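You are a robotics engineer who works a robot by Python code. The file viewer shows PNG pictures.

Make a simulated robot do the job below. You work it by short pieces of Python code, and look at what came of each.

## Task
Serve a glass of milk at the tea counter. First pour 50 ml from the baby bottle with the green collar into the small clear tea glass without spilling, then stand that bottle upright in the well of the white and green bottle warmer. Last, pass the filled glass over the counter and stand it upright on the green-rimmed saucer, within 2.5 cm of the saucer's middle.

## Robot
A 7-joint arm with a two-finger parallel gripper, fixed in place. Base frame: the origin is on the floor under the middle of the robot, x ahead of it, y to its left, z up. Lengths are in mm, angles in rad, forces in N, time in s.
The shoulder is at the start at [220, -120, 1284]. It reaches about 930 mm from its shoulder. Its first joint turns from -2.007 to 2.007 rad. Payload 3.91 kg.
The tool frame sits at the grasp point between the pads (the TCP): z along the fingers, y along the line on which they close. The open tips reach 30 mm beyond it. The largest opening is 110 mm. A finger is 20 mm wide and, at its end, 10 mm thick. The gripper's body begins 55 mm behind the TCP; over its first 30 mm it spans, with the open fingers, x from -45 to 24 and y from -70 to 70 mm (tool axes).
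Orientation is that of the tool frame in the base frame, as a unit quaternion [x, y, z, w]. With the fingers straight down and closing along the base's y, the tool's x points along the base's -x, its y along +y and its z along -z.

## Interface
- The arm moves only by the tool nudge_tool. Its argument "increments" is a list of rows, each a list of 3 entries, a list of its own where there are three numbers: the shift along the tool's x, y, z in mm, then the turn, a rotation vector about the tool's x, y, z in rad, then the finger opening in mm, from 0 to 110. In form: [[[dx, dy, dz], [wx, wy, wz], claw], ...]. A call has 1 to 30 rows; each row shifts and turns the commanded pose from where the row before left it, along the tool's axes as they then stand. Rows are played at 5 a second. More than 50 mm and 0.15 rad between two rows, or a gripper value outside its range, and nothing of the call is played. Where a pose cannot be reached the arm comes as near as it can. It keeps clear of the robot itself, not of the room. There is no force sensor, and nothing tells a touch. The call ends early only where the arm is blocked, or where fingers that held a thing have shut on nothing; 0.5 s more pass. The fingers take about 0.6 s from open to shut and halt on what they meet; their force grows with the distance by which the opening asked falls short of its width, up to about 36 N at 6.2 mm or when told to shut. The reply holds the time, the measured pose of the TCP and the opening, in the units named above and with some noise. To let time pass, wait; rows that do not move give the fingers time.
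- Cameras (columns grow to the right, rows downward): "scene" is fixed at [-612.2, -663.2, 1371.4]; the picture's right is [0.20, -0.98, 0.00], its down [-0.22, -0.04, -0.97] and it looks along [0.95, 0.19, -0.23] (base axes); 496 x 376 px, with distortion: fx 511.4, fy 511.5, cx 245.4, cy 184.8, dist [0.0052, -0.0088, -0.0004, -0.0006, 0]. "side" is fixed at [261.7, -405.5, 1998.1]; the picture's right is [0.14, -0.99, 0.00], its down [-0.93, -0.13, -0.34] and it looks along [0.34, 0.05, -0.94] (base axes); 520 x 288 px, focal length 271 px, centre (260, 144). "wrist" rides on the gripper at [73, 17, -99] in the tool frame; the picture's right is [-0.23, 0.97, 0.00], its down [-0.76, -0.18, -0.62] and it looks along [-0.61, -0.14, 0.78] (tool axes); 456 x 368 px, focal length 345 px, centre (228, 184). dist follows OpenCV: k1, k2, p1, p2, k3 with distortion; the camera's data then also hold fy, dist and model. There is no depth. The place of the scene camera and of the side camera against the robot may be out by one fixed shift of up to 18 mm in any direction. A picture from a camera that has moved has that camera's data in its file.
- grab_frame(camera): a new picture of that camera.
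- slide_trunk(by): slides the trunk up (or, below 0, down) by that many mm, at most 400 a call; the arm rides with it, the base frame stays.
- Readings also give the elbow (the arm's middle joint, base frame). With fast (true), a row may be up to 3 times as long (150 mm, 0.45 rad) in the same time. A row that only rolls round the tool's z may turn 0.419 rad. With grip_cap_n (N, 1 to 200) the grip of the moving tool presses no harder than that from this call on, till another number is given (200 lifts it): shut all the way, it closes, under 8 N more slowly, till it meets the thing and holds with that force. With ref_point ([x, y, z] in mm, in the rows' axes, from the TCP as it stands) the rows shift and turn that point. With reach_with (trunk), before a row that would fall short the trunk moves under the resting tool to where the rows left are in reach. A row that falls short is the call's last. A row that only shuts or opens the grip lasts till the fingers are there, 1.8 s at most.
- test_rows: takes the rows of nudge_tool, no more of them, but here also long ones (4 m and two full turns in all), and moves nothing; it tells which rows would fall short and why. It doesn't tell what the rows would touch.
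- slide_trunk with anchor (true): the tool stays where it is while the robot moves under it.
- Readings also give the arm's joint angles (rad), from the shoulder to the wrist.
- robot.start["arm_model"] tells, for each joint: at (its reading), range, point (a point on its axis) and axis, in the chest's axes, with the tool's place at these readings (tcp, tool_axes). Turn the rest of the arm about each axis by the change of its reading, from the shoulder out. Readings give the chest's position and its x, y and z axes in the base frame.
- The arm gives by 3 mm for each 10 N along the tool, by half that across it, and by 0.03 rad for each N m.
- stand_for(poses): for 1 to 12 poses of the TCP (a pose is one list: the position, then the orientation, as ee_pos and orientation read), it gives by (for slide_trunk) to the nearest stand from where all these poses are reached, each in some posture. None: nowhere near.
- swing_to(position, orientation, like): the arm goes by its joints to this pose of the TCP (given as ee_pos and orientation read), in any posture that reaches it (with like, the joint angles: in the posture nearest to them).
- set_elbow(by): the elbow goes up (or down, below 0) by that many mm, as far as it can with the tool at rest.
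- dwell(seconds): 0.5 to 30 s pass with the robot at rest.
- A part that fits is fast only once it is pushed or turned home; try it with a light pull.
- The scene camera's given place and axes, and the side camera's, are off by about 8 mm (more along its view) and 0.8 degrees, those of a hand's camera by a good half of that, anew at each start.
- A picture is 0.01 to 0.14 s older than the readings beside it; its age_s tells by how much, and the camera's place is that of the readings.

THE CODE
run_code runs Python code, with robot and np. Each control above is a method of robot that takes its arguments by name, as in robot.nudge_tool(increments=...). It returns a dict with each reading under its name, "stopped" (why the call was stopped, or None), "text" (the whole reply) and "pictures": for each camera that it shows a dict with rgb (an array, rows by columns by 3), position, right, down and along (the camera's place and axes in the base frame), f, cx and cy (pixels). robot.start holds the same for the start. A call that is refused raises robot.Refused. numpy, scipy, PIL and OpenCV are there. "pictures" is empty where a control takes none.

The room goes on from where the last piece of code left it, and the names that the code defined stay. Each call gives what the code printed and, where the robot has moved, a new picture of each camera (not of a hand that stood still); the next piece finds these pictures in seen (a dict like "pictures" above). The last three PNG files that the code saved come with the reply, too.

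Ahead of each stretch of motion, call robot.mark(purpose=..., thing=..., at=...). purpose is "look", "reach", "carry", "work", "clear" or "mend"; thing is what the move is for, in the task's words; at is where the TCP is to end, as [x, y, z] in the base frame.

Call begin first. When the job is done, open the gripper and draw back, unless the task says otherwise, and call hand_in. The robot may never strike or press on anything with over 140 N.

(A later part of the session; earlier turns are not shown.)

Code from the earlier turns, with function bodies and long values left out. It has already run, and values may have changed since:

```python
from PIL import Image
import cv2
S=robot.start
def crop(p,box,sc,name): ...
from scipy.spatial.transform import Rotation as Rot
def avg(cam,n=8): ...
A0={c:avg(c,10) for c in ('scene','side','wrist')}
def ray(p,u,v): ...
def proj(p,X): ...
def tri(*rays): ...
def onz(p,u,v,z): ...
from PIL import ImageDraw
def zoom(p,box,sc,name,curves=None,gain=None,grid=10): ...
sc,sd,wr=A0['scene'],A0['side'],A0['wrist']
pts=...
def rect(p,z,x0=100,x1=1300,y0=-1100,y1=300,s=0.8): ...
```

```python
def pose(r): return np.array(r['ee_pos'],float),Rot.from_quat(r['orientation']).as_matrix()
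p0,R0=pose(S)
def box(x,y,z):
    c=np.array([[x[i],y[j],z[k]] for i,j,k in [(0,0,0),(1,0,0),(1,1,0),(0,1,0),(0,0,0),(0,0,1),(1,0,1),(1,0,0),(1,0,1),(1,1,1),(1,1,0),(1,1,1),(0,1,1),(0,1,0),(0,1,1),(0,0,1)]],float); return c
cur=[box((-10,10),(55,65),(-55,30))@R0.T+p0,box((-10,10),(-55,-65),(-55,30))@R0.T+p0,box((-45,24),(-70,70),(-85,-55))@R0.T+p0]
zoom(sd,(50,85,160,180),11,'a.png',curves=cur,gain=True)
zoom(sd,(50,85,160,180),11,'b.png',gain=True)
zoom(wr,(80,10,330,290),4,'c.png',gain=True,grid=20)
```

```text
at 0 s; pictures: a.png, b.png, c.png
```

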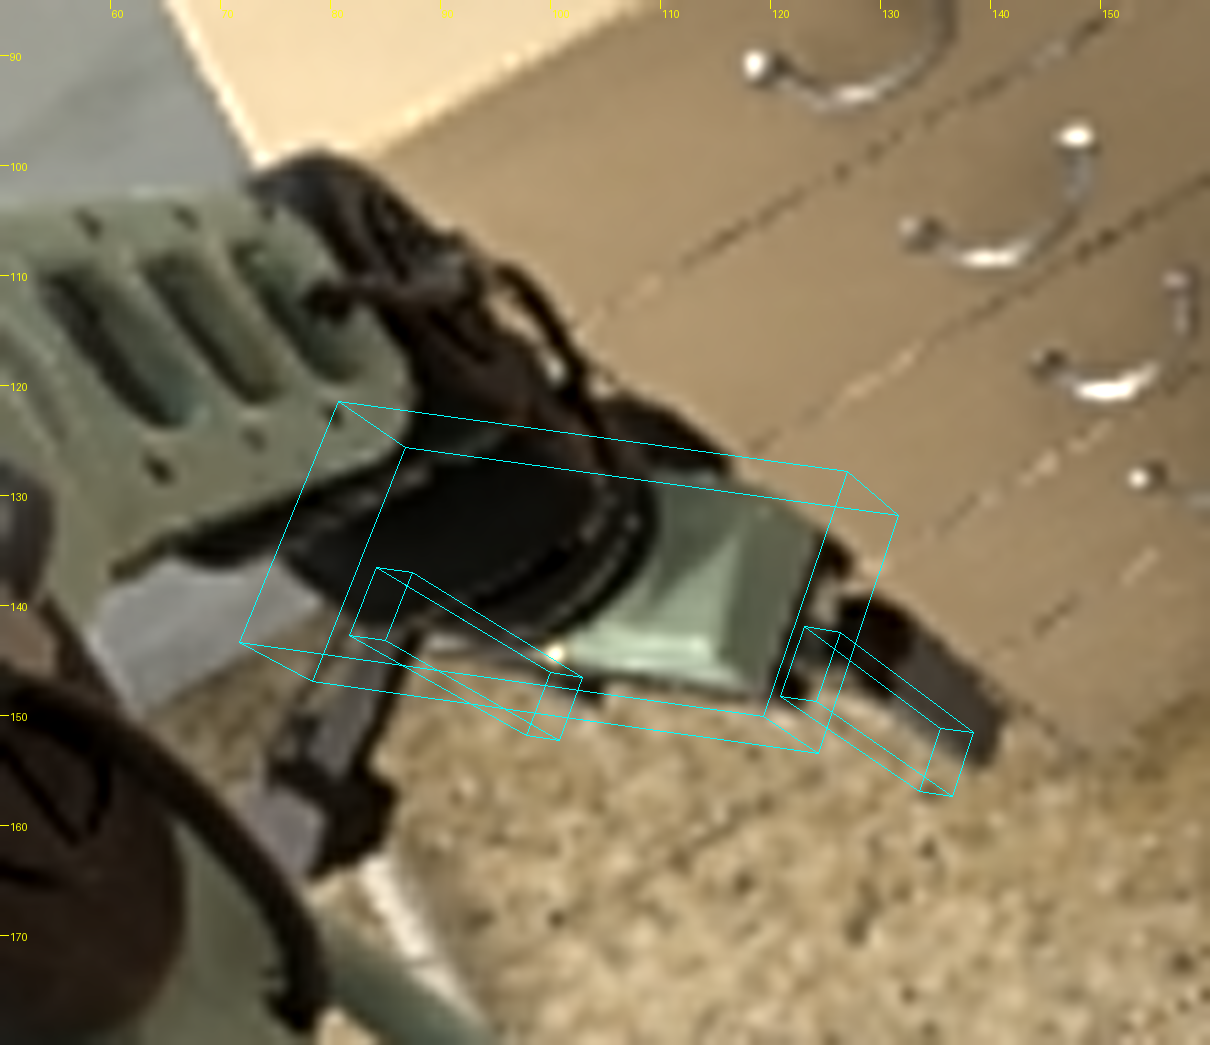

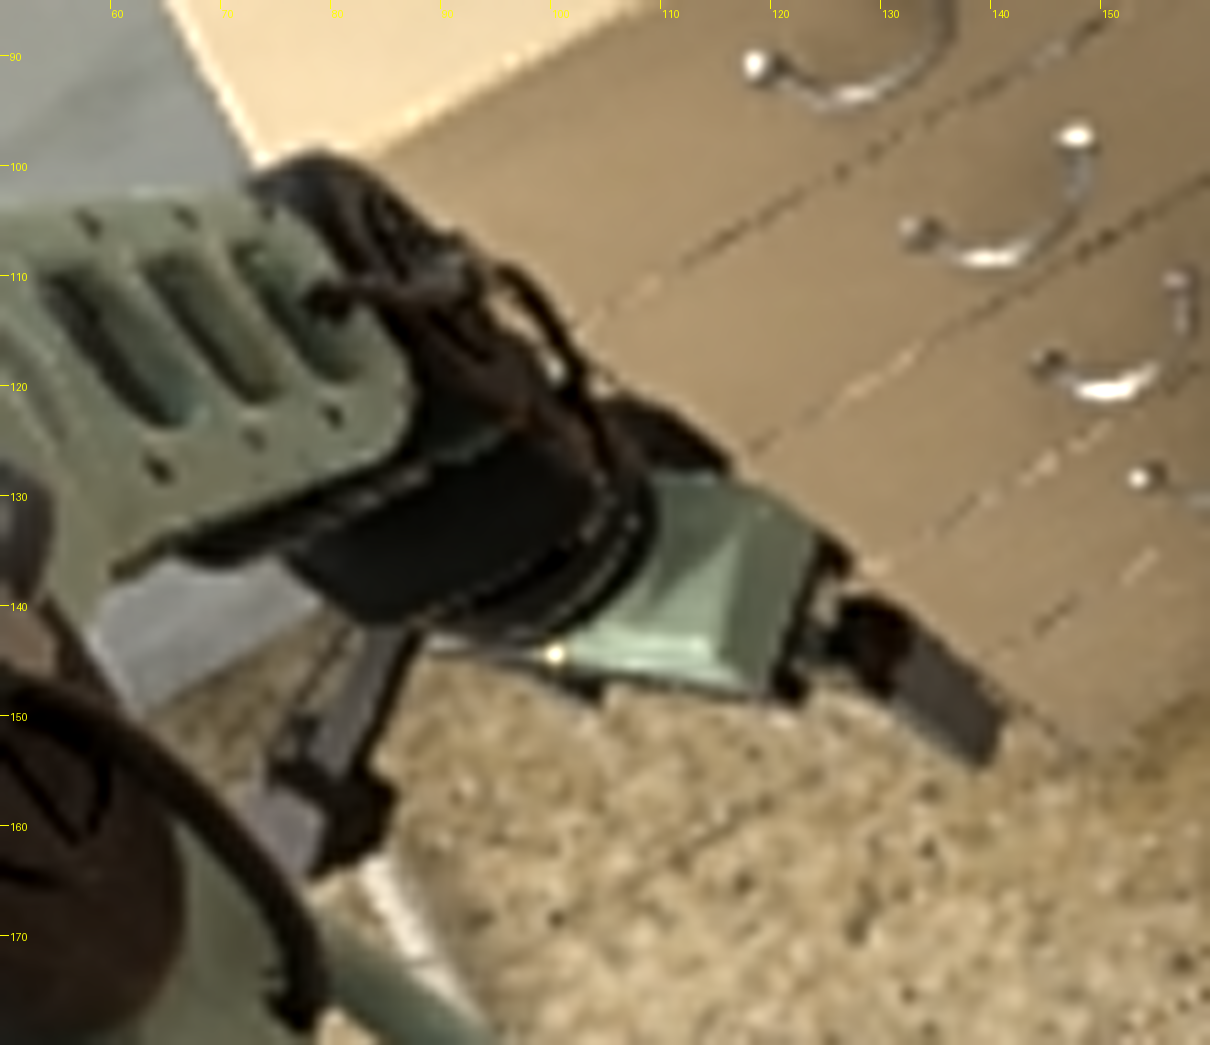

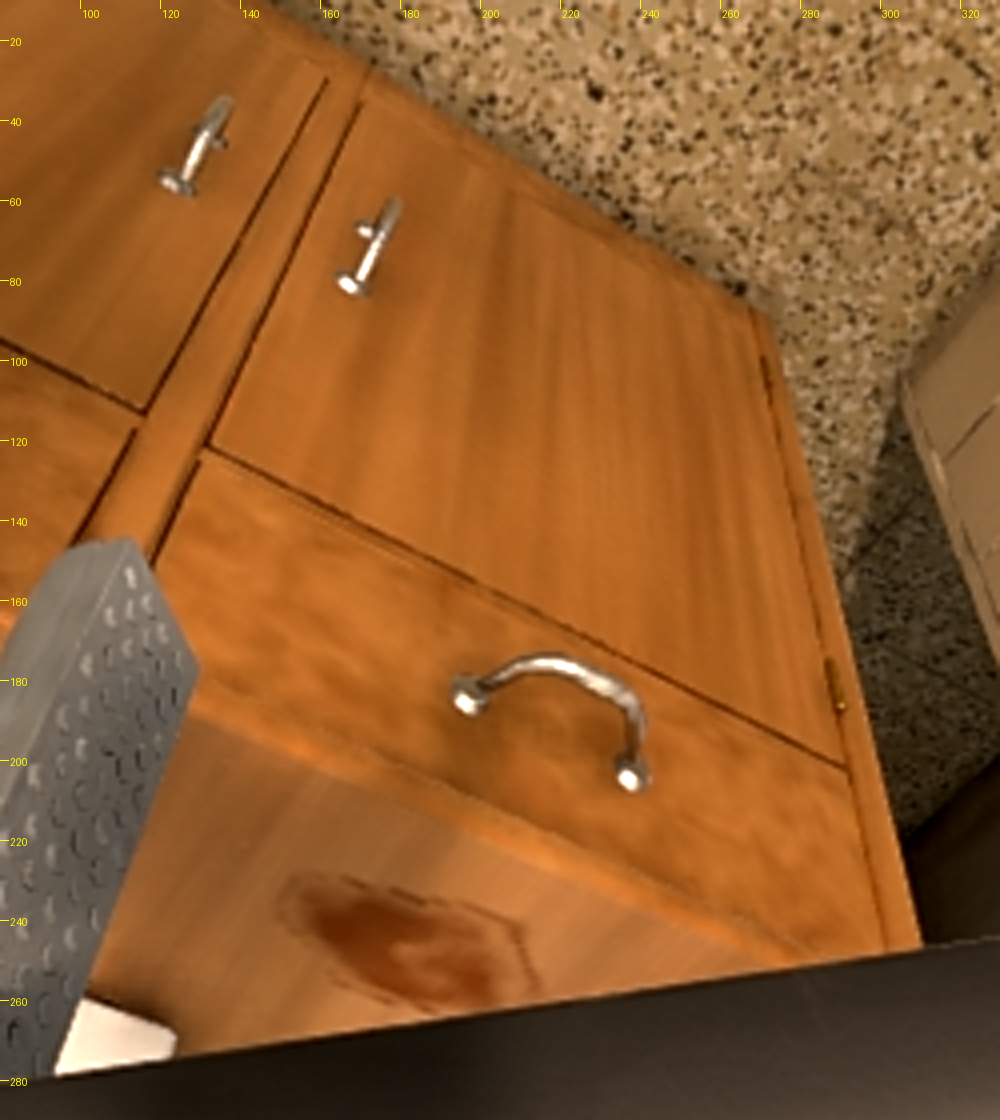

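```python
from scipy.optimize import least_squares
zoom(wr,(350,70,420,150),10,'a.png',gain=True)
print(proj(wr,np.array([[10,-55,30],[-10,-55,30],[10,55,30],[-10,55,30]])@R0.T+p0))
def corr(p,c):
    q=dict(p); M=np.c_[p['right'],p['down'],p['along']]
    M2=M@Rot.from_rotvec(c[3:]).as_matrix()
    q['position']=np.array(p['position'])+M@c[:3]; q['right'],q['down'],q['along']=M2.T
    return q
V={'sc':('scene',sc),'sd':('side',sd),'w0':('wrist',wr)}
L={k:{'sc':a,'sd':b} for k,(a,b) in pts.items()}
for k,(a,b) in {'plate1':((255,196.5),(279,92.5)),'plate2':((303,214.7),(312.8,131.7)),'steriknob':((457,217),(408.7,261.7)),'ring':((387,353),(349.7,279.5)),'backcorner':((224.5,187),(250.3,24.5)),'stoveBR':((365.5,220.5),(353.3,137)),'stoveFL':((200.5,197.5),(240.3,90))}.items(): L[k]={'sc':a,'sd':b}
L['glassbase']['w0']=(38,196.8); L['glassrim']['w0']=(15.5,231)
L['hA']={'sc':(141,255),'w0':(197,183.5)}; L['hB']={'sc':(130,246),'w0':(238,203.5),'sd':(196.5,108.3)}
L['d1']={'sc':(163.2,301),'w0':(131.3,121.3)}; L['d2']={'sc':(168,306),'w0':(116.3,113.3)}; L['d0']={'sc':(115.5,258.5),'w0':(292,202.5)}
L['dh']={'sc':(159,372.7),'w0':(167.7,80.7)}
L['stain']={'sc':(142.8,218.5),'sd':(202.7,98.7),'w0':(208.8,241.8)}
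K=[('sd',np.array([0,-65,30])@R0.T+p0,(140.5,152.3),1.0)]
def solveBA(verbose=True):
    names=list(L); X0=np.array([tri(*[ray(V[v][1],*uv) for v,uv in L[n].items()])[0] for n in names])
    ci={'scene':0,'side':1,'wrist':2}
    def f(x):
        C=x[:18].reshape(3,6); sh=x[18:21]; X=x[21:].reshape(-1,3)
        cams={v:corr(p,C[ci[c]]) for v,(c,p) in V.items()}
        r=[]
        for n,Xi in zip(names,X):
            for v,uv in L[n].items(): r+=list((proj(cams[v],Xi)[0]-uv)/(1.2 if v[0]=='w' else 0.5))
        for v,Xk,uv,s in K: r+=list((proj(cams[v],Xk)[0]-uv)/s)
        for i,p in enumerate((sc,sd)):
            M=np.c_[p['right'],p['down'],p['along']]
            r+=list((C[i,:3]-M.T@sh)/[5,5,8])+list(C[i,3:]/0.009)
        r+=list(C[2,:3]/3)+list(C[2,3:]/0.006)+list(sh/8)
        D=dict(zip(names,X))
        r+=[(D['corner'][2]-D['backcorner'][2])/2,(D['plate1'][2]-D['plate2'][2])/1.5,(D['stain'][2]-D['corner'][2])/2,(D['d0'][2]-D['d2'][2])/1.5]+list((D['glassrim']-D['glassbase'])[:2]/1)
        r+=extra(D,cams)
        return np.array(r)
    s=least_squares(f,np.r_[np.zeros(21),X0.ravel()],loss='soft_l1',f_scale=1.5,x_scale='jac')
    C=s.x[:18].reshape(3,6); D=dict(zip(names,s.x[21:].reshape(-1,3)))
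    CC={c:C[i] for c,i in ci.items()}
    if verbose:
        print('cost',s.cost,'shift',s.x[18:21].round(1)); print(C[:,:3].round(1),np.degrees(C[:,3:]).round(2))
        for n in names: print(n,D[n].round(1),{v:(proj(corr(V[v][1],CC[V[v][0]]),D[n])[0]-uv).round(1).tolist() for v,uv in L[n].items()})
        for v,Xk,uv,_ in K: print(v,(proj(corr(V[v][1],CC[V[v][0]]),Xk)[0]-uv).round(1))
    return CC,D
def extra(D,cams): return []
np.set_printoptions(suppress=True,linewidth=150)
CC,D=solveBA()
```

```text
[[ 94.86214595 136.94632008]
 [114.76506116 173.45862764]
 [359.21945671  80.54714594]
 [359.08003797 125.79181769]]
cost 9.796174006998726 shift [-3.6  4.3 -9.5]
[[-6.7 14.2  0.5]
 [-4.9  6.3  5.4]
 [-1.   0.2 -0.7]] [[-0.37 -0.02 -0.23]
 [ 0.16 -0.41 -0.3 ]
 [ 0.06 -0.2  -0.12]]
green_top [ 428.8 -644.8 1002.8] {'sc': [-0.1, 0.0], 'sd': [0.2, -0.0]}
blue_top [ 406.5 -521.2 1001.8] {'sc': [-0.1, 0.0], 'sd': [0.1, -0.0]}
pink_top [ 334.3 -591.8 1003.5] {'sc': [-0.0, 0.0], 'sd': [0.1, -0.0]}
warm_top [ 524.3 -742.   974.9] {'sc': [0.1, -0.0], 'sd': [-0.1, 0.0]}
saucer [958.9   9.9 885.9] {'sc': [0.0, 0.0], 'sd': [-0.0, 0.0]}
corner [980.8 162.8 871.3] {'sc': [0.1, -0.1], 'sd': [-0.1, 0.1]}
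glassbase [ 678.  -267.4  878.6] {'sc': [0.2, -0.1], 'sd': [0.4, 0.4], 'w0': [0.2, 0.2]}
glassrim [ 677.9 -267.9  952.4] {'sc': [-0.1, 0.2], 'sd': [-0.7, -0.5], 'w0': [-0.4, 0.0]}
plate1 [ 886.8 -384.9  954.9] {'sc': [-0.1, -0.0], 'sd': [0.1, -0.0]}
plate2 [ 722.6 -547.7  954.9] {'sc': [-0.2, 0.1], 'sd': [0.2, -0.0]}
steriknob [ 275.4 -846.7 1102.1] {'sc': [0.0, -0.0], 'sd': [-0.0, -0.0]}
ring [ 186.  -739.8  883.5] {'sc': [0.1, -0.0], 'sd': [-0.1, 0.0]}
backcorner [1323.8 -181.2  870.8] {'sc': [-0.0, -0.2], 'sd': [0.1, 0.1]}
stoveBR [ 726.3 -714.6  948.5] {'sc': [0.1, -0.0], 'sd': [-0.1, 0.0]}
stoveFL [ 880.9 -212.1  943.4] {'sc': [-0.0, 0.0], 'sd': [0.0, -0.0]}
hA [785.6 -45.4 774. ] {'sc': [0.0, -0.0], 'w0': [0.1, -0.1]}
hB [848.1  19.2 776. ] {'sc': [-0.2, -0.0], 'w0': [-1.0, -1.2], 'sd': [0.0, -0.9]}
d1 [ 674.8 -155.5  683. ] {'sc': [-0.1, 0.1], 'w0': [-0.2, 0.4]}
d2 [ 653.1 -178.   680.1] {'sc': [-0.0, 0.1], 'w0': [-0.1, 0.3]}
d0 [961.2 128.5 680. ] {'sc': [-0.1, -0.1], 'w0': [-0.3, 0.1]}
dh [ 698.9 -124.7  429.1] {'sc': [0.1, -0.1], 'w0': [0.4, -0.5]}
stain [847.5 -31.8 872.2] {'sc': [0.5, 0.2], 'sd': [-0.3, 0.6], 'w0': [1.2, 0.5]}
sd [0.1 0.4]
at 0 s; pictures: a.png
```

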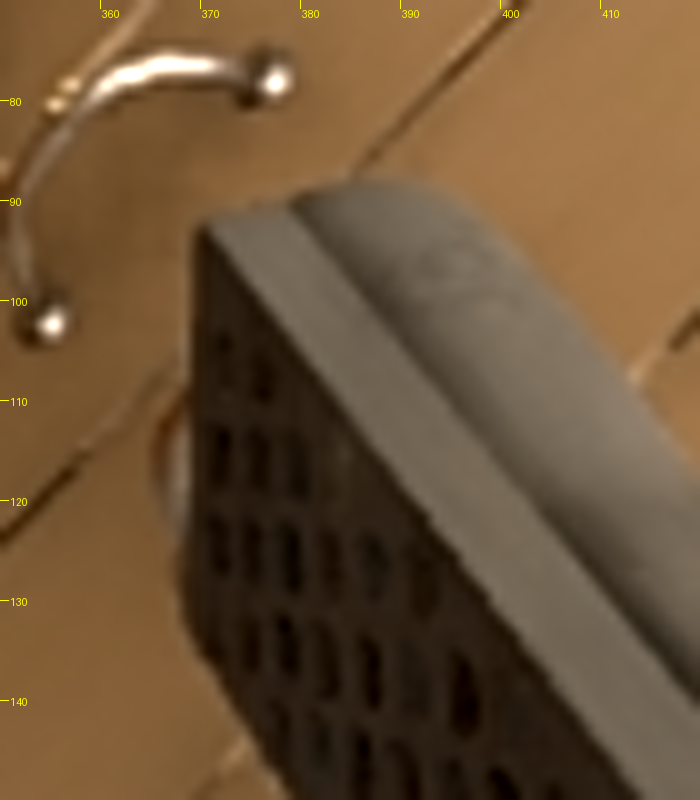

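```python
for t,uv in [([9,-55,30],(113,144.5)),([-9,-55,30],(129.7,177)),([9,55,30],(370,92.5)),([-9,55,30],(368.3,132))]:
    K.append(('w0',np.array(t)@R0.T+p0,uv,2.0))
CC,D=solveBA()
def ori(az,pitch):
    a,t=np.radians([az,pitch]); f=np.array([np.cos(a),np.sin(a),0]); k=np.array([0,0,1.])
    z=np.cos(t)*f-np.sin(t)*k; x=np.sin(t)*f+np.cos(t)*k
    return np.c_[x,np.cross(z,x),z]
cmd=[p0.copy(),R0.copy()]
def rows_of(poses,start=None):
    p,R=start or cmd; out=[]
    for q,Q,g in poses:
        out.append([(R.T@(np.array(q)-p)).tolist(),Rot.from_matrix(R.T@Q).as_rotvec().tolist(),float(g)]); p,R=np.array(q,float),Q
    return out
T=[([590,-100,1160],ori(205,60),100),([610,-330,1110],ori(220,38),90),([520,-565,1050],ori(222,32),80),([435,-640,980],ori(222,32),80),([440,-635,1130],ori(222,32),50),([690,-260,1100],ori(222,32),50),([710,-240,1000],ori(222,100),50),([710,-240,1000],ori(222,115),50),([690,-260,1100],ori(222,32),50),([530,-738,1110],ori(222,32),50),([530,-738,1010],ori(222,32),50),([620,-650,1080],ori(222,32),80),([620,-200,1020],ori(300,32),80),([676,-272,930],ori(310,32),80),([950,0,950],ori(330,32),80)]
print(robot.test_rows(increments=rows_of(T))['text'])
```

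```text
cost 12.037761503159722 shift [-3.5  4.  -8.2]
[[-6.7 12.3 -0.1]
 [-4.2  5.7  4.6]
 [-5.1 -2.3 -4.2]] [[-0.4  -0.01 -0.24]
 [-0.04 -0.41 -0.24]
 [ 0.02 -0.2  -0.22]]
green_top [ 425.2 -645.1 1005.4] {'sc': [-0.1, 0.0], 'sd': [0.2, -0.0]}
blue_top [ 403.2 -521.9 1004.4] {'sc': [-0.1, 0.0], 'sd': [0.2, -0.0]}
pink_top [ 331.1 -592.3 1006.2] {'sc': [-0.1, 0.0], 'sd': [0.1, -0.0]}
warm_top [ 520.2 -742.1  977.7] {'sc': [0.1, -0.0], 'sd': [-0.1, 0.0]}
saucer [953.1   7.  888.8] {'sc': [0.0, 0.0], 'sd': [-0.0, 0.0]}
corner [974.9 159.2 874.2] {'sc': [0.1, -0.1], 'sd': [-0.1, 0.1]}
glassbase [ 672.9 -269.3  881.8] {'sc': [0.2, -0.1], 'sd': [0.4, 0.5], 'w0': [0.3, 0.2]}
glassrim [ 672.9 -269.8  955.3] {'sc': [-0.1, 0.2], 'sd': [-0.6, -0.4], 'w0': [-0.3, 0.1]}
plate1 [ 881.3 -386.3  957.5] {'sc': [-0.1, -0.0], 'sd': [0.1, -0.0]}
plate2 [ 717.9 -548.4  957.6] {'sc': [-0.2, 0.1], 'sd': [0.3, -0.0]}
steriknob [ 272.3 -846.4 1104.5] {'sc': [0.1, -0.0], 'sd': [-0.1, -0.0]}
ring [ 182.5 -739.8  887. ] {'sc': [0.0, -0.0], 'sd': [-0.1, 0.0]}
backcorner [1315.1 -184.   873.9] {'sc': [-0.0, -0.1], 'sd': [0.0, 0.0]}
stoveBR [ 721.3 -714.8  951.3] {'sc': [0.1, -0.0], 'sd': [-0.1, 0.0]}
stoveFL [ 875.6 -214.1  946. ] {'sc': [-0.0, 0.0], 'sd': [0.0, -0.0]}
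hA [779.8 -48.2 777.5] {'sc': [0.0, -0.0], 'w0': [0.0, -0.1]}
hB [842.3  16.2 779.4] {'sc': [-0.2, -0.0], 'w0': [-1.0, -1.1], 'sd': [0.0, -0.8]}
d1 [ 669.4 -157.9  687. ] {'sc': [-0.1, 0.1], 'w0': [-0.2, 0.3]}
d2 [ 647.8 -180.3  684.1] {'sc': [-0.0, 0.1], 'w0': [0.0, 0.2]}
d0 [954.6 125.  683.9] {'sc': [-0.1, -0.1], 'w0': [-0.4, 0.2]}
dh [ 693.4 -127.3  434. ] {'sc': [0.1, -0.1], 'w0': [0.4, -0.6]}
stain [841.9 -34.4 875.2] {'sc': [0.5, 0.2], 'sd': [-0.3, 0.6], 'w0': [1.2, 0.7]}
sd [-0.  -0.2]
w0 [-0.3  0.5]
w0 [-0.8 -0.4]
w0 [-0.2 -0.1]
w0 [ 0.6 -0.7]
every row is in reach
at 0 s; pictures: scene, wrist, side
```

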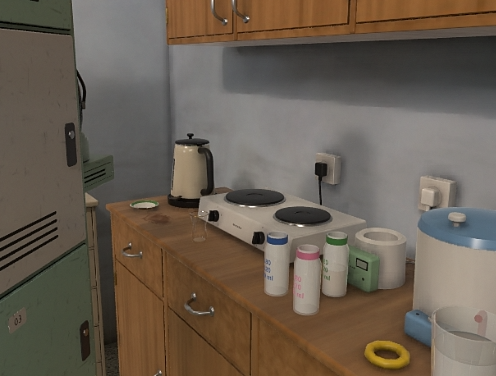

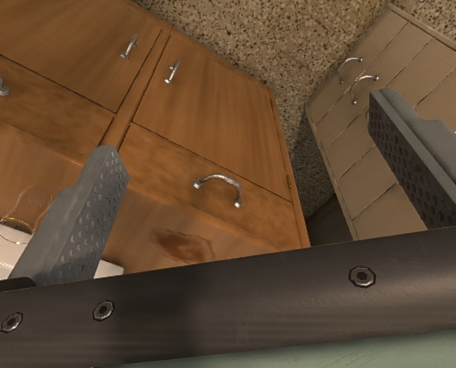

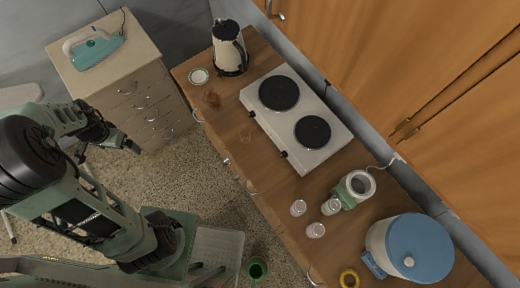

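```python
from scipy.interpolate import CubicSpline, PchipInterpolator
Mw=R0.T@np.c_[wr['right'],wr['down'],wr['along']]; tw=R0.T@(wr['position']-p0)
def wcam(p,R):
    q=dict(f=wr['f'],cx=228,cy=184,position=np.array(p)+R@tw); q['right'],q['down'],q['along']=(R@Mw).T; return corr(q,CC['wrist'])
for p,az,t in [([620,-170,1110],215,45),([630,-150,1090],220,45),([640,-160,1070],222,40),([650,-150,1070],225,38),([640,-130,1090],225,40),([600,-420,1060],222,32),([530,-545,1045],222,32)]:
    c=wcam(p,ori(az,t)); print(p,az,t,c['position'].round(),{n:proj(c,D[n])[0].round().tolist() for n in('glassbase','glassrim','green_top','blue_top','warm_top')})
def path(way,n,start=None,ease=True):
    """way: list of (x,y,z,az,pitch,grip), first is the present pose; smooth curve, eased timing"""
    W=np.array(way,float); d=np.diff(W,axis=0)
    seg=np.sqrt((d[:,:3]**2).sum(1)+((d[:,3:5]*3.5)**2).sum(1))+1e-6
    s=np.r_[0,np.cumsum(seg)]; s/=s[-1]
    f=PchipInterpolator(s,W) if len(W)>2 else (lambda u:W[0]+np.outer(u,W[1]-W[0]))
    u=np.arange(1,n+1)/n
    if ease: u=0.25*u+0.75*(3*u**2-2*u**3)
    return f(u)
def poses_of(Q): return [(q[:3],ori(q[3],q[4]),q[5]) for q in Q]
def play(poses,**kw):
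    rows=rows_of(poses)
    r=robot.nudge_tool(increments=rows,**kw)
    cmd[0],cmd[1]=np.array(poses[-1][0],float),poses[-1][1]
    p,R=pose(r)
    print(r['text']); print('err',(p-cmd[0]).round(1),np.degrees(Rot.from_matrix(cmd[1].T@R).as_rotvec()).round(2))
    return r
```

```text
[620, -170, 1110] 215 45 [ 625. -149. 1235.] {'glassbase': [164.0, 210.0], 'glassrim': [133.0, 207.0], 'green_top': [-108.0, -206.0], 'blue_top': [3.0, -198.0], 'warm_top': [-182.0, -115.0]}
[630, -150, 1090] 220 45 [ 634. -129. 1215.] {'glassbase': [146.0, 181.0], 'glassrim': [110.0, 171.0], 'green_top': [-107.0, -285.0], 'blue_top': [7.0, -271.0], 'warm_top': [-187.0, -188.0]}
[640, -160, 1070] 222 40 [ 651. -131. 1193.] {'glassbase': [156.0, 189.0], 'glassrim': [119.0, 171.0], 'green_top': [-53.0, -265.0], 'blue_top': [52.0, -255.0], 'warm_top': [-137.0, -178.0]}
[650, -150, 1070] 225 38 [ 662. -118. 1192.] {'glassbase': [158.0, 176.0], 'glassrim': [122.0, 152.0], 'green_top': [-13.0, -264.0], 'blue_top': [85.0, -253.0], 'warm_top': [-97.0, -185.0]}
[640, -130, 1090] 225 40 [ 649. -101. 1213.] {'glassbase': [144.0, 170.0], 'glassrim': [108.0, 150.0], 'green_top': [-29.0, -260.0], 'blue_top': [67.0, -245.0], 'warm_top': [-110.0, -184.0]}
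[600, -420, 1060] 222 32 [ 623. -380. 1178.] {'glassbase': [406.0, 468.0], 'glassrim': [450.0, 538.0], 'green_top': [147.0, -107.0], 'blue_top': [292.0, -90.0], 'warm_top': [24.0, -28.0]}
[530, -545, 1045] 222 32 [ 553. -505. 1163.] {'glassbase': [602.0, 829.0], 'glassrim': [818.0, 1208.0], 'green_top': [214.0, -15.0], 'blue_top': [429.0, 29.0], 'warm_top': [48.0, 69.0]}
at 0 s; pictures: none, as the robot has not moved
```

```python
robot.mark(purpose="reach",thing="baby bottle with the green collar",at=[433,-638,975])
cur6=[*p0,180,90,110]
Q=path([cur6,[590,-35,1140,200,68,105],[655,-192,1075,222,42,100]],13)
r=play(poses_of(Q)); cur6=list(Q[-1])
A1={c:avg(c,8) for c in ('scene','side','wrist')}; r1=r
zoom(A1['wrist'],(0,0,456,300),3,'a.png',grid=20)
```

```text
time_s: 3.9
ee_pos: [655.7, -190.1, 1076.3]
orientation: [-0.327, 0.853, -0.147, -0.379]
grip_width: 100.0
joint angles: [-0.11, 0.946, -0.075, 1.621, -0.452, 1.3, -0.4]
elbow: [549.6, -86.6, 1475.9]
joints allow a turn about the tool's z of: [4.538, -2.967]
trunk travel left (down, up): [-859.0, 131.0]
chest position: [221.1, -0.5, 1283.2]
chest axes: [[1.0, 0.0, -0.0011], [0.0, 1.0, 0.0004], [0.0011, -0.0004, 1.0]]
err [0.7 1.9 1.3] [ 0.13 -0.02  0.11]
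at 4 s; pictures: scene, wrist, side, a.png
```

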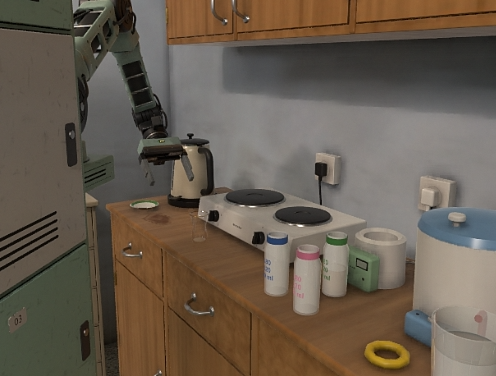

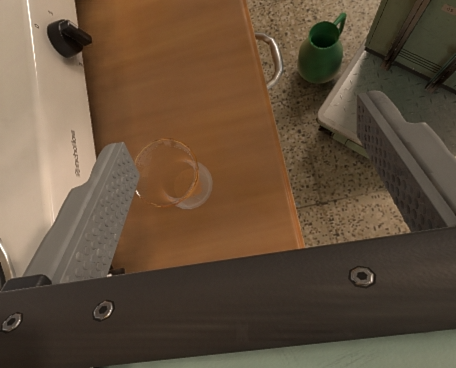

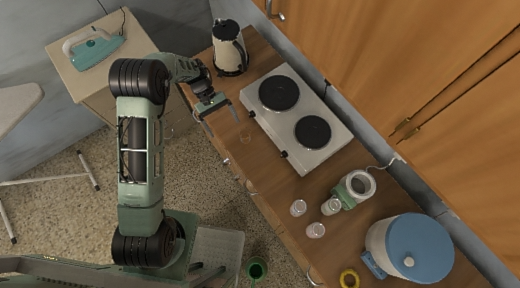

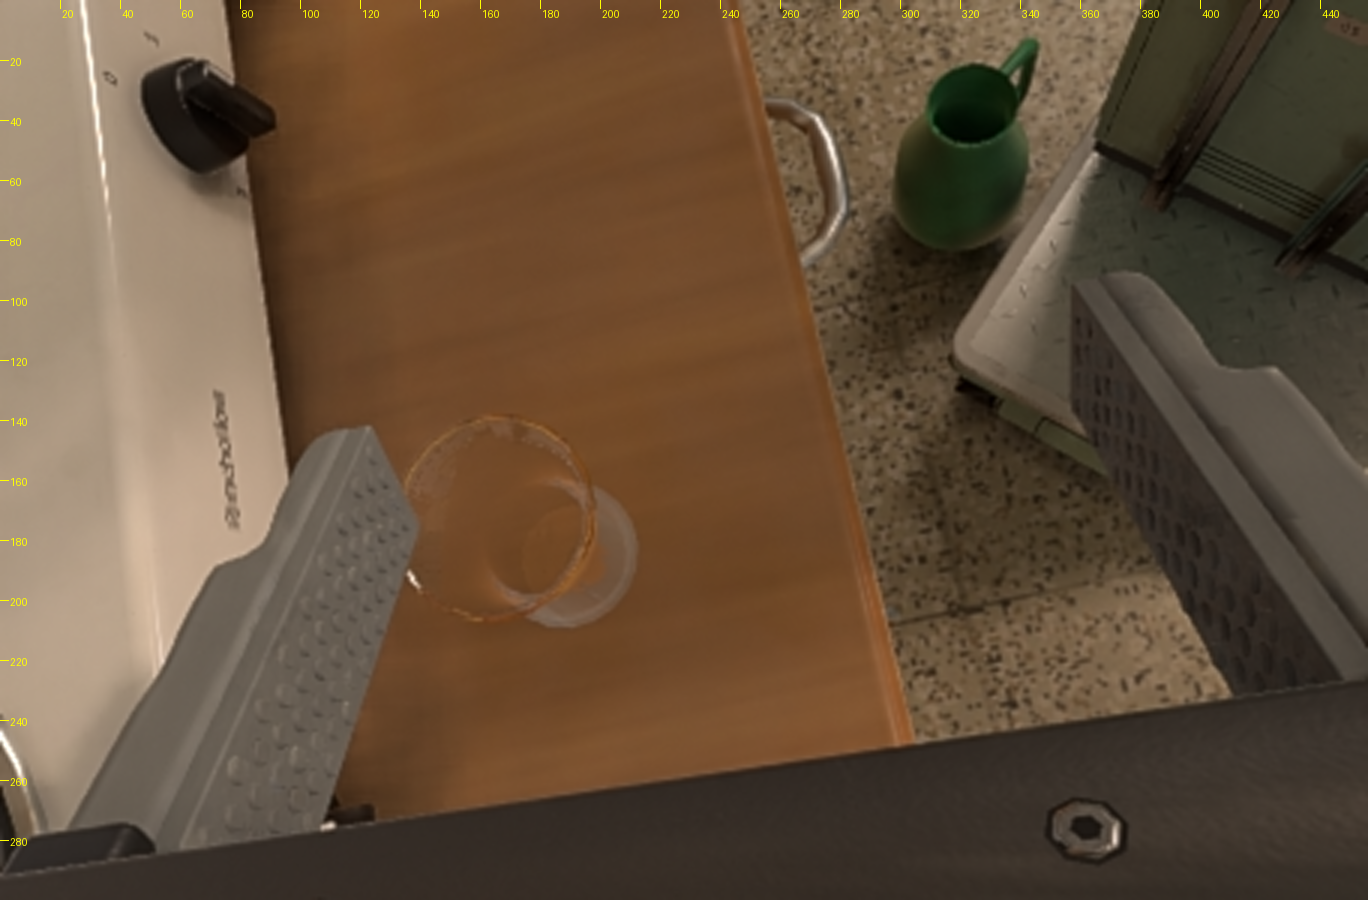

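```python
p1,R1=pose(r1)
def fing(p,R,g): return [box((-10,10),(s*g/2,s*(g/2+10)),(-55,30))@R.T+p for s in(-1,1)]
def cc(A,c): return corr(A[c],CC[c])
zoom(A1['wrist'],(120,125,225,220),11,'a.png',gain=True)
zoom(cc(A1,'scene'),(130,120,210,190),14,'b.png',gain=True,curves=fing(p1,R1,100))
zoom(cc(A1,'side'),(180,80,260,150),14,'c.png',gain=True,curves=fing(p1,R1,100))
print(A1['wrist']['position'],p1+R1@tw, R1.T@(A1['wrist']['position']-p1),tw)
for i in range(4):
    g=robot.grab_frame(camera='wrist'); print({k:v for k,v in g.items() if k!='pictures'},g['pictures']['wrist']['position'],g['pictures']['wrist']['along'])
```

```text
[ 662.9 -161.7 1194.9] [ 662.06402417 -159.54010696 1194.78650612] [ 71.83182355  15.93168712 -97.52297407] [ 71.2         18.096164   -98.06400384]
{'stopped': None, 'text': 'taken', 'taken': ''} [ 662.9 -161.7 1194.9] [-0.032  -0.2231 -0.9742]
{'stopped': None, 'text': 'taken', 'taken': ''} [ 662.9 -161.7 1194.9] [-0.032  -0.2231 -0.9742]
{'stopped': None, 'text': 'taken', 'taken': ''} [ 662.9 -161.7 1194.9] [-0.032  -0.2231 -0.9742]
{'stopped': None, 'text': 'taken', 'taken': ''} [ 662.9 -161.7 1194.9] [-0.032  -0.2231 -0.9742]
at 4 s; pictures: a.png, b.png, c.png
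```

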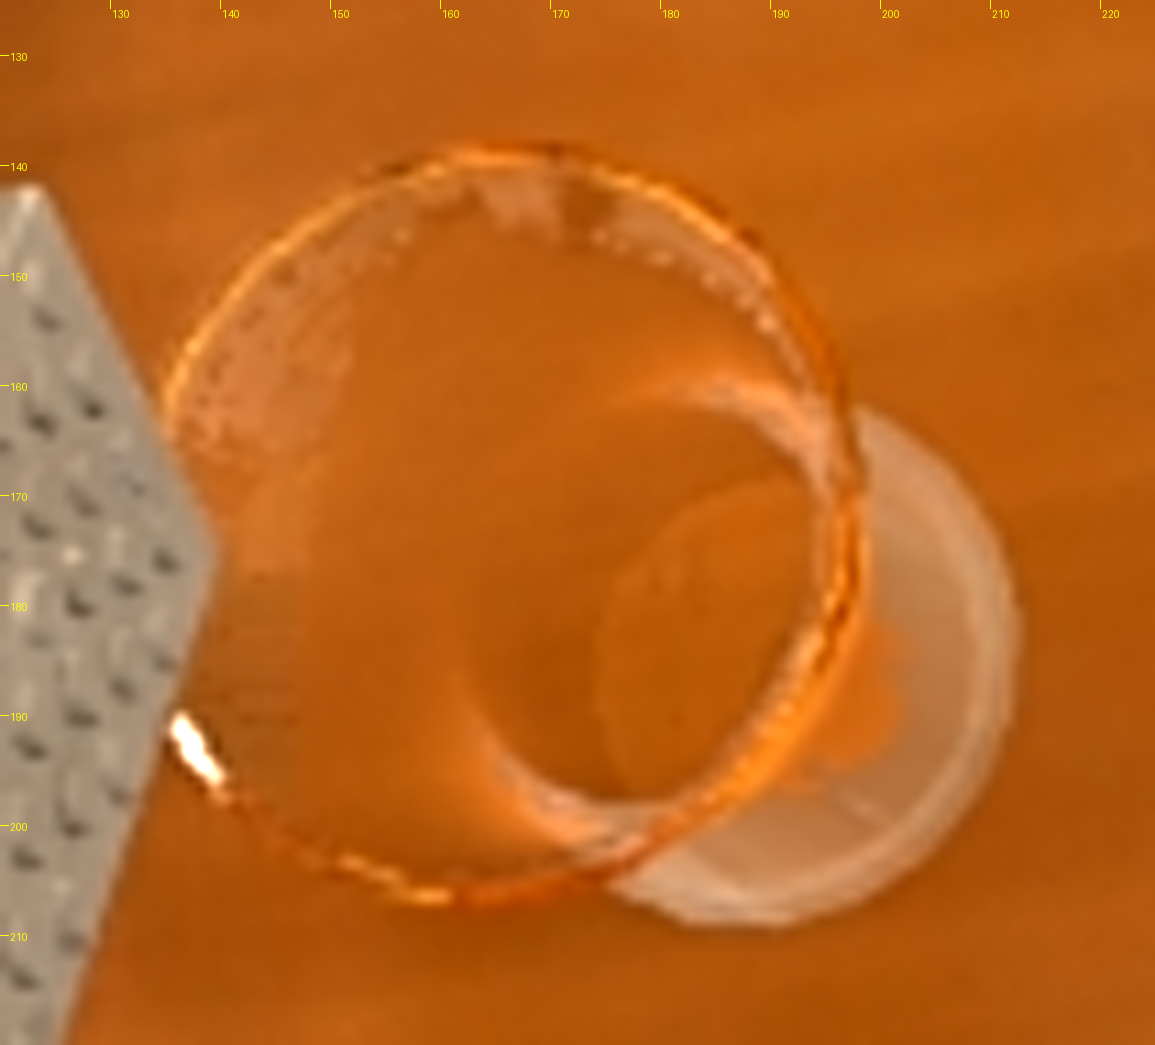

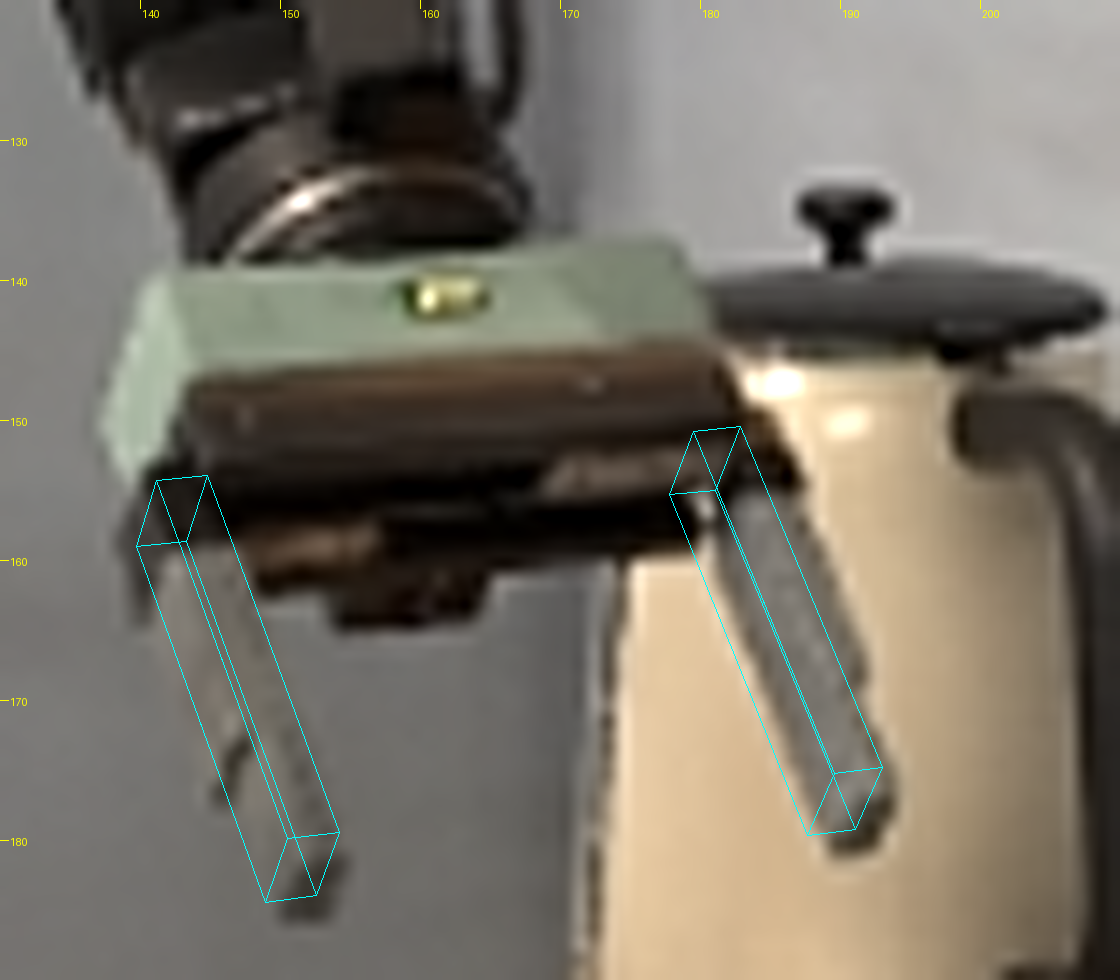

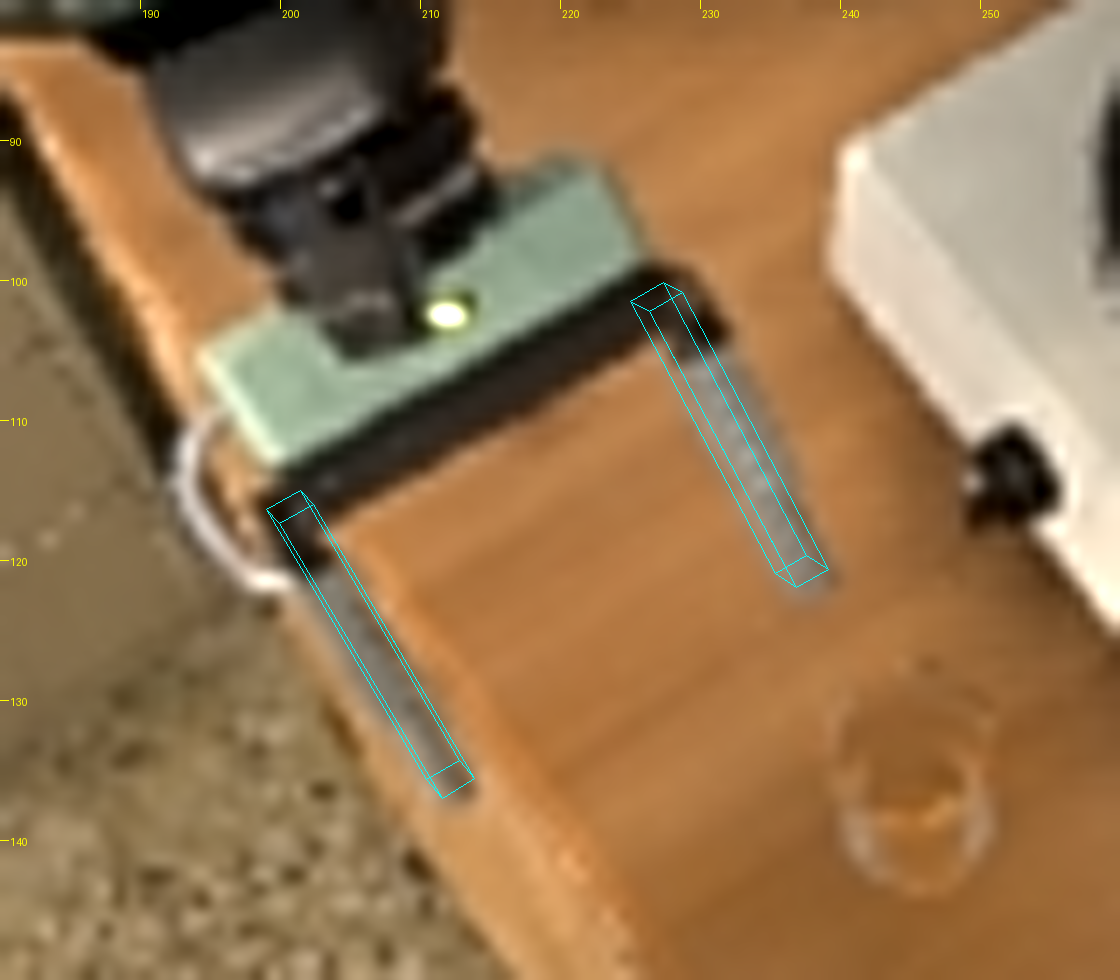

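```python
V['w1']=('wrist',A1['wrist'])
L['glassrim']['w1']=(165.3,172.6); L['glassbase']['w1']=(191.6,187)
L['logo']={'sc':(237,226),'sd':(269,132.6),'w1':(75.3,152.5)}
K+=[('sc',np.array([0,55,30])@R1.T+p1,(152.2,183.3),0.6),('sc',np.array([0,-55,30])@R1.T+p1,(191.4,178.5),0.6),('sd',np.array([0,55,30])@R1.T+p1,(212.4,136.4),0.6),('sd',np.array([0,-55,30])@R1.T+p1,(238,121.7),0.6)]
CC,D=solveBA()
Q=path([cur6,[590,-420,1072,222,35,90],[497,-578,1055,222,32,82]],13)
r=play(poses_of(Q)); cur6=list(Q[-1])
A2={c:avg(c,8) for c in ('scene','side','wrist')}; r2=r; p2,R2=pose(r)
zoom(A2['wrist'],(0,0,456,300),3,'a.png',grid=20)
```

```text
cost 13.995728044273571 shift [-1.9  4.5 -7.1]
[[-6.3  9.8  2.6]
 [-4.9  4.1  5.1]
 [-5.7 -2.7 -4.2]] [[-0.36 -0.12 -0.33]
 [ 0.05 -0.46 -0.43]
 [-0.18  0.03 -0.36]]
green_top [ 428.7 -642.9 1008.1] {'sc': [-0.1, 0.0], 'sd': [0.2, -0.0]}
blue_top [ 406.2 -519.8 1007. ] {'sc': [-0.0, 0.0], 'sd': [0.1, -0.0]}
pink_top [ 334.6 -590.4 1008.7] {'sc': [-0.0, 0.0], 'sd': [0.0, -0.0]}
warm_top [ 523.9 -739.6  980.5] {'sc': [0.0, -0.0], 'sd': [-0.1, 0.0]}
saucer [953.8   9.8 891.7] {'sc': [0.0, 0.0], 'sd': [-0.1, 0.0]}
corner [975.  161.8 877.2] {'sc': [0.1, -0.2], 'sd': [-0.1, 0.1]}
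glassbase [ 675.  -266.7  884.3] {'sc': [0.2, -0.0], 'sd': [0.3, 0.5], 'w0': [0.3, 0.7], 'w1': [0.3, -0.3]}
glassrim [ 674.7 -267.1  957.6] {'sc': [-0.1, 0.4], 'sd': [-0.8, -0.3], 'w0': [-0.2, 0.6], 'w1': [-0.3, -0.0]}
plate1 [ 883.2 -383.2  960.6] {'sc': [-0.1, -0.0], 'sd': [0.1, -0.0]}
plate2 [ 720.5 -545.5  960.7] {'sc': [-0.2, 0.0], 'sd': [0.3, -0.0]}
steriknob [ 276.8 -844.5 1107. ] {'sc': [0.0, -0.0], 'sd': [-0.0, -0.0]}
ring [ 187.  -738.3  889.1] {'sc': [0.1, -0.0], 'sd': [-0.1, 0.0]}
backcorner [1316.4 -179.9  877. ] {'sc': [-0.0, -0.1], 'sd': [0.1, 0.0]}
stoveBR [ 724.6 -711.8  954.4] {'sc': [0.1, -0.0], 'sd': [-0.1, 0.0]}
stoveFL [ 876.9 -211.2  949. ] {'sc': [0.0, -0.0], 'sd': [-0.0, 0.0]}
hA [780.4 -46.  780.6] {'sc': [0.0, -0.0], 'w0': [0.0, -0.0]}
hB [842.8  18.4 782.4] {'sc': [-0.2, 0.0], 'w0': [-1.0, -1.0], 'sd': [-0.0, -0.7]}
d1 [ 671.2 -155.7  689.8] {'sc': [-0.1, 0.1], 'w0': [-0.2, 0.3]}
d2 [ 649.8 -178.1  686.9] {'sc': [-0.0, 0.1], 'w0': [-0.0, 0.2]}
d0 [955.3 127.5 686.8] {'sc': [-0.1, -0.0], 'w0': [-0.3, 0.2]}
dh [ 696.2 -125.   436.5] {'sc': [0.1, -0.1], 'w0': [0.5, -0.7]}
stain [842.3 -32.1 878.1] {'sc': [0.5, 0.2], 'sd': [-0.3, 0.7], 'w0': [1.3, 0.9]}
logo [ 706.2 -365.9  920.8] {'sc': [-0.0, -0.0], 'sd': [0.2, -0.1], 'w1': [0.2, -0.1]}
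sd [0.4 0.3]
w0 [-0.6 -0. ]
w0 [-1.1 -0.9]
w0 [-0.1  0.2]
w0 [ 0.5 -0.4]
sc [ 0.1 -0.2]
sc [-0.3 -0.1]
sd [ 0.3 -0.1]
sd [-0.2 -0.1]
time_s: 7.1
ee_pos: [497.5, -579.3, 1056.2]
orientation: [-0.313, 0.818, -0.172, -0.451]
grip_width: 83.4
joint angles: [0.414, 1.07, -0.405, 1.658, -0.859, 0.895, -0.684]
elbow: [536.8, -274.4, 1436.2]
joints allow a turn about the tool's z of: [5.061, -2.443]
trunk travel left (down, up): [-859.0, 131.0]
chest position: [222.0, -1.4, 1282.8]
chest axes: [[1.0, -0.0001, -0.001], [0.0001, 1.0, 0.001], [0.001, -0.001, 1.0]]
err [ 0.5 -1.3  1.2] [-0.16 -0.28  0.04]
at 7 s; pictures: scene, wrist, side, a.png
```

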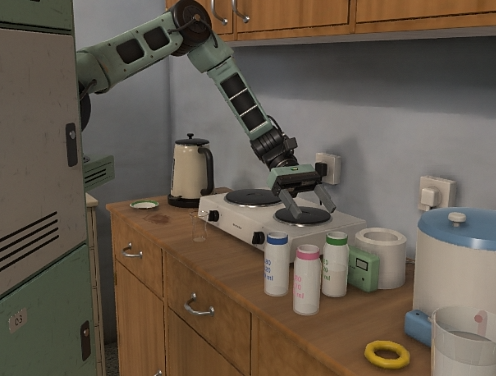

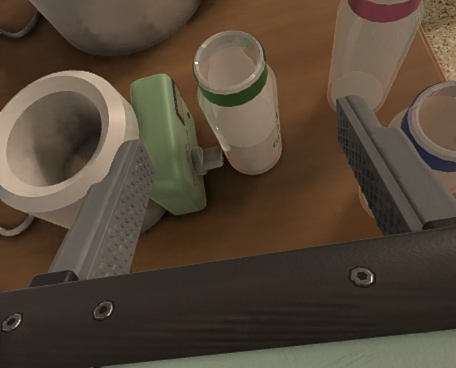

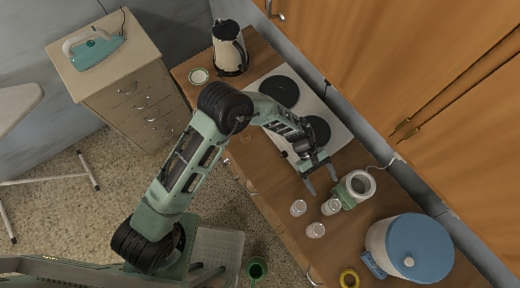

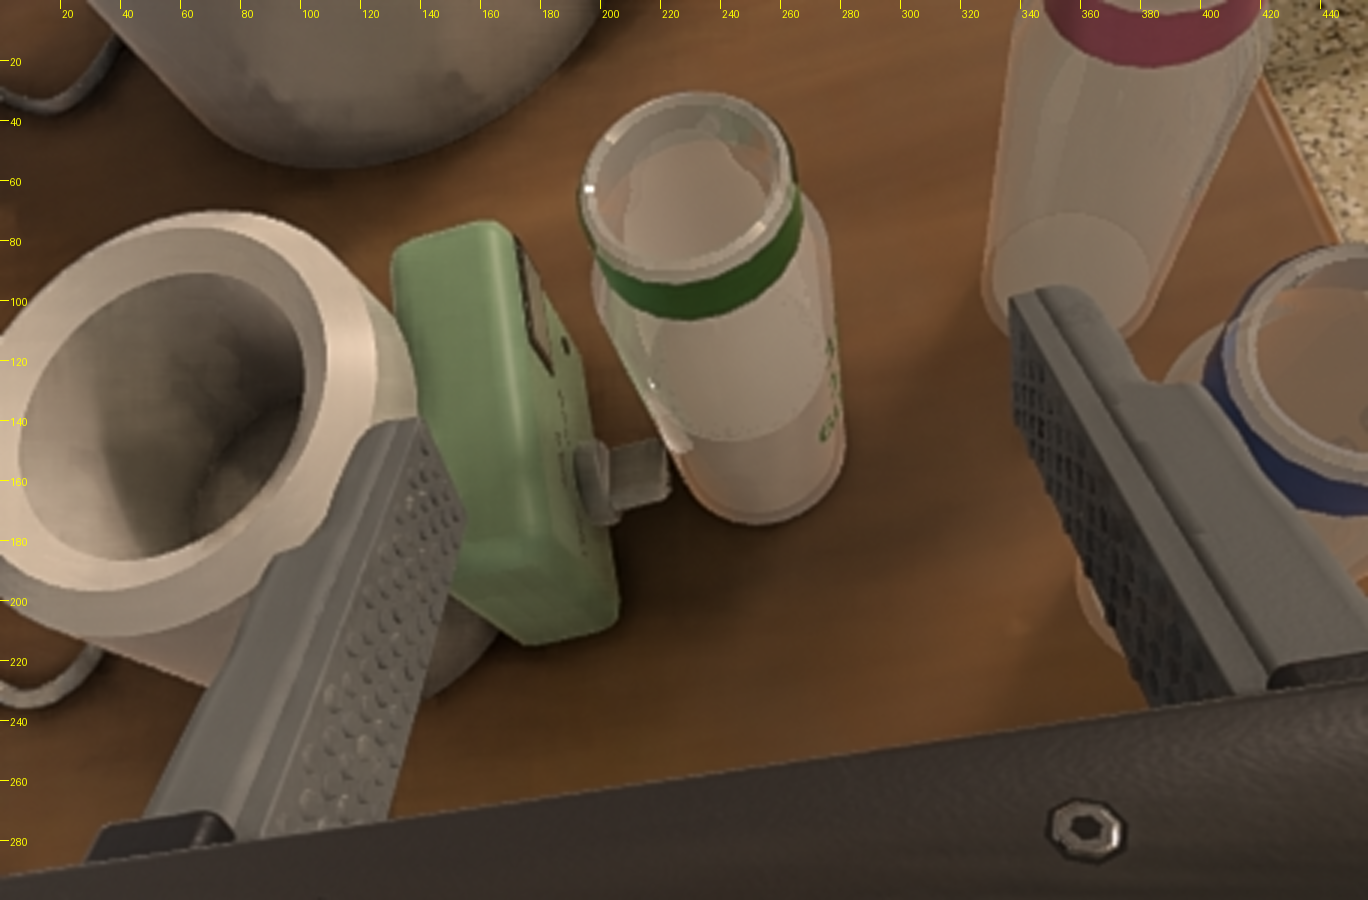

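```python
zoom(A2['wrist'],(180,20,300,185),8,'a.png',gain=True)
zoom(cc(A2,'scene'),(260,160,350,235),13,'b.png',gain=True,curves=fing(p2,R2,83))
zoom(cc(A2,'side'),(285,140,365,220),13,'c.png',gain=True,curves=fing(p2,R2,83))
```

```text
at 7 s; pictures: a.png, b.png, c.png
```

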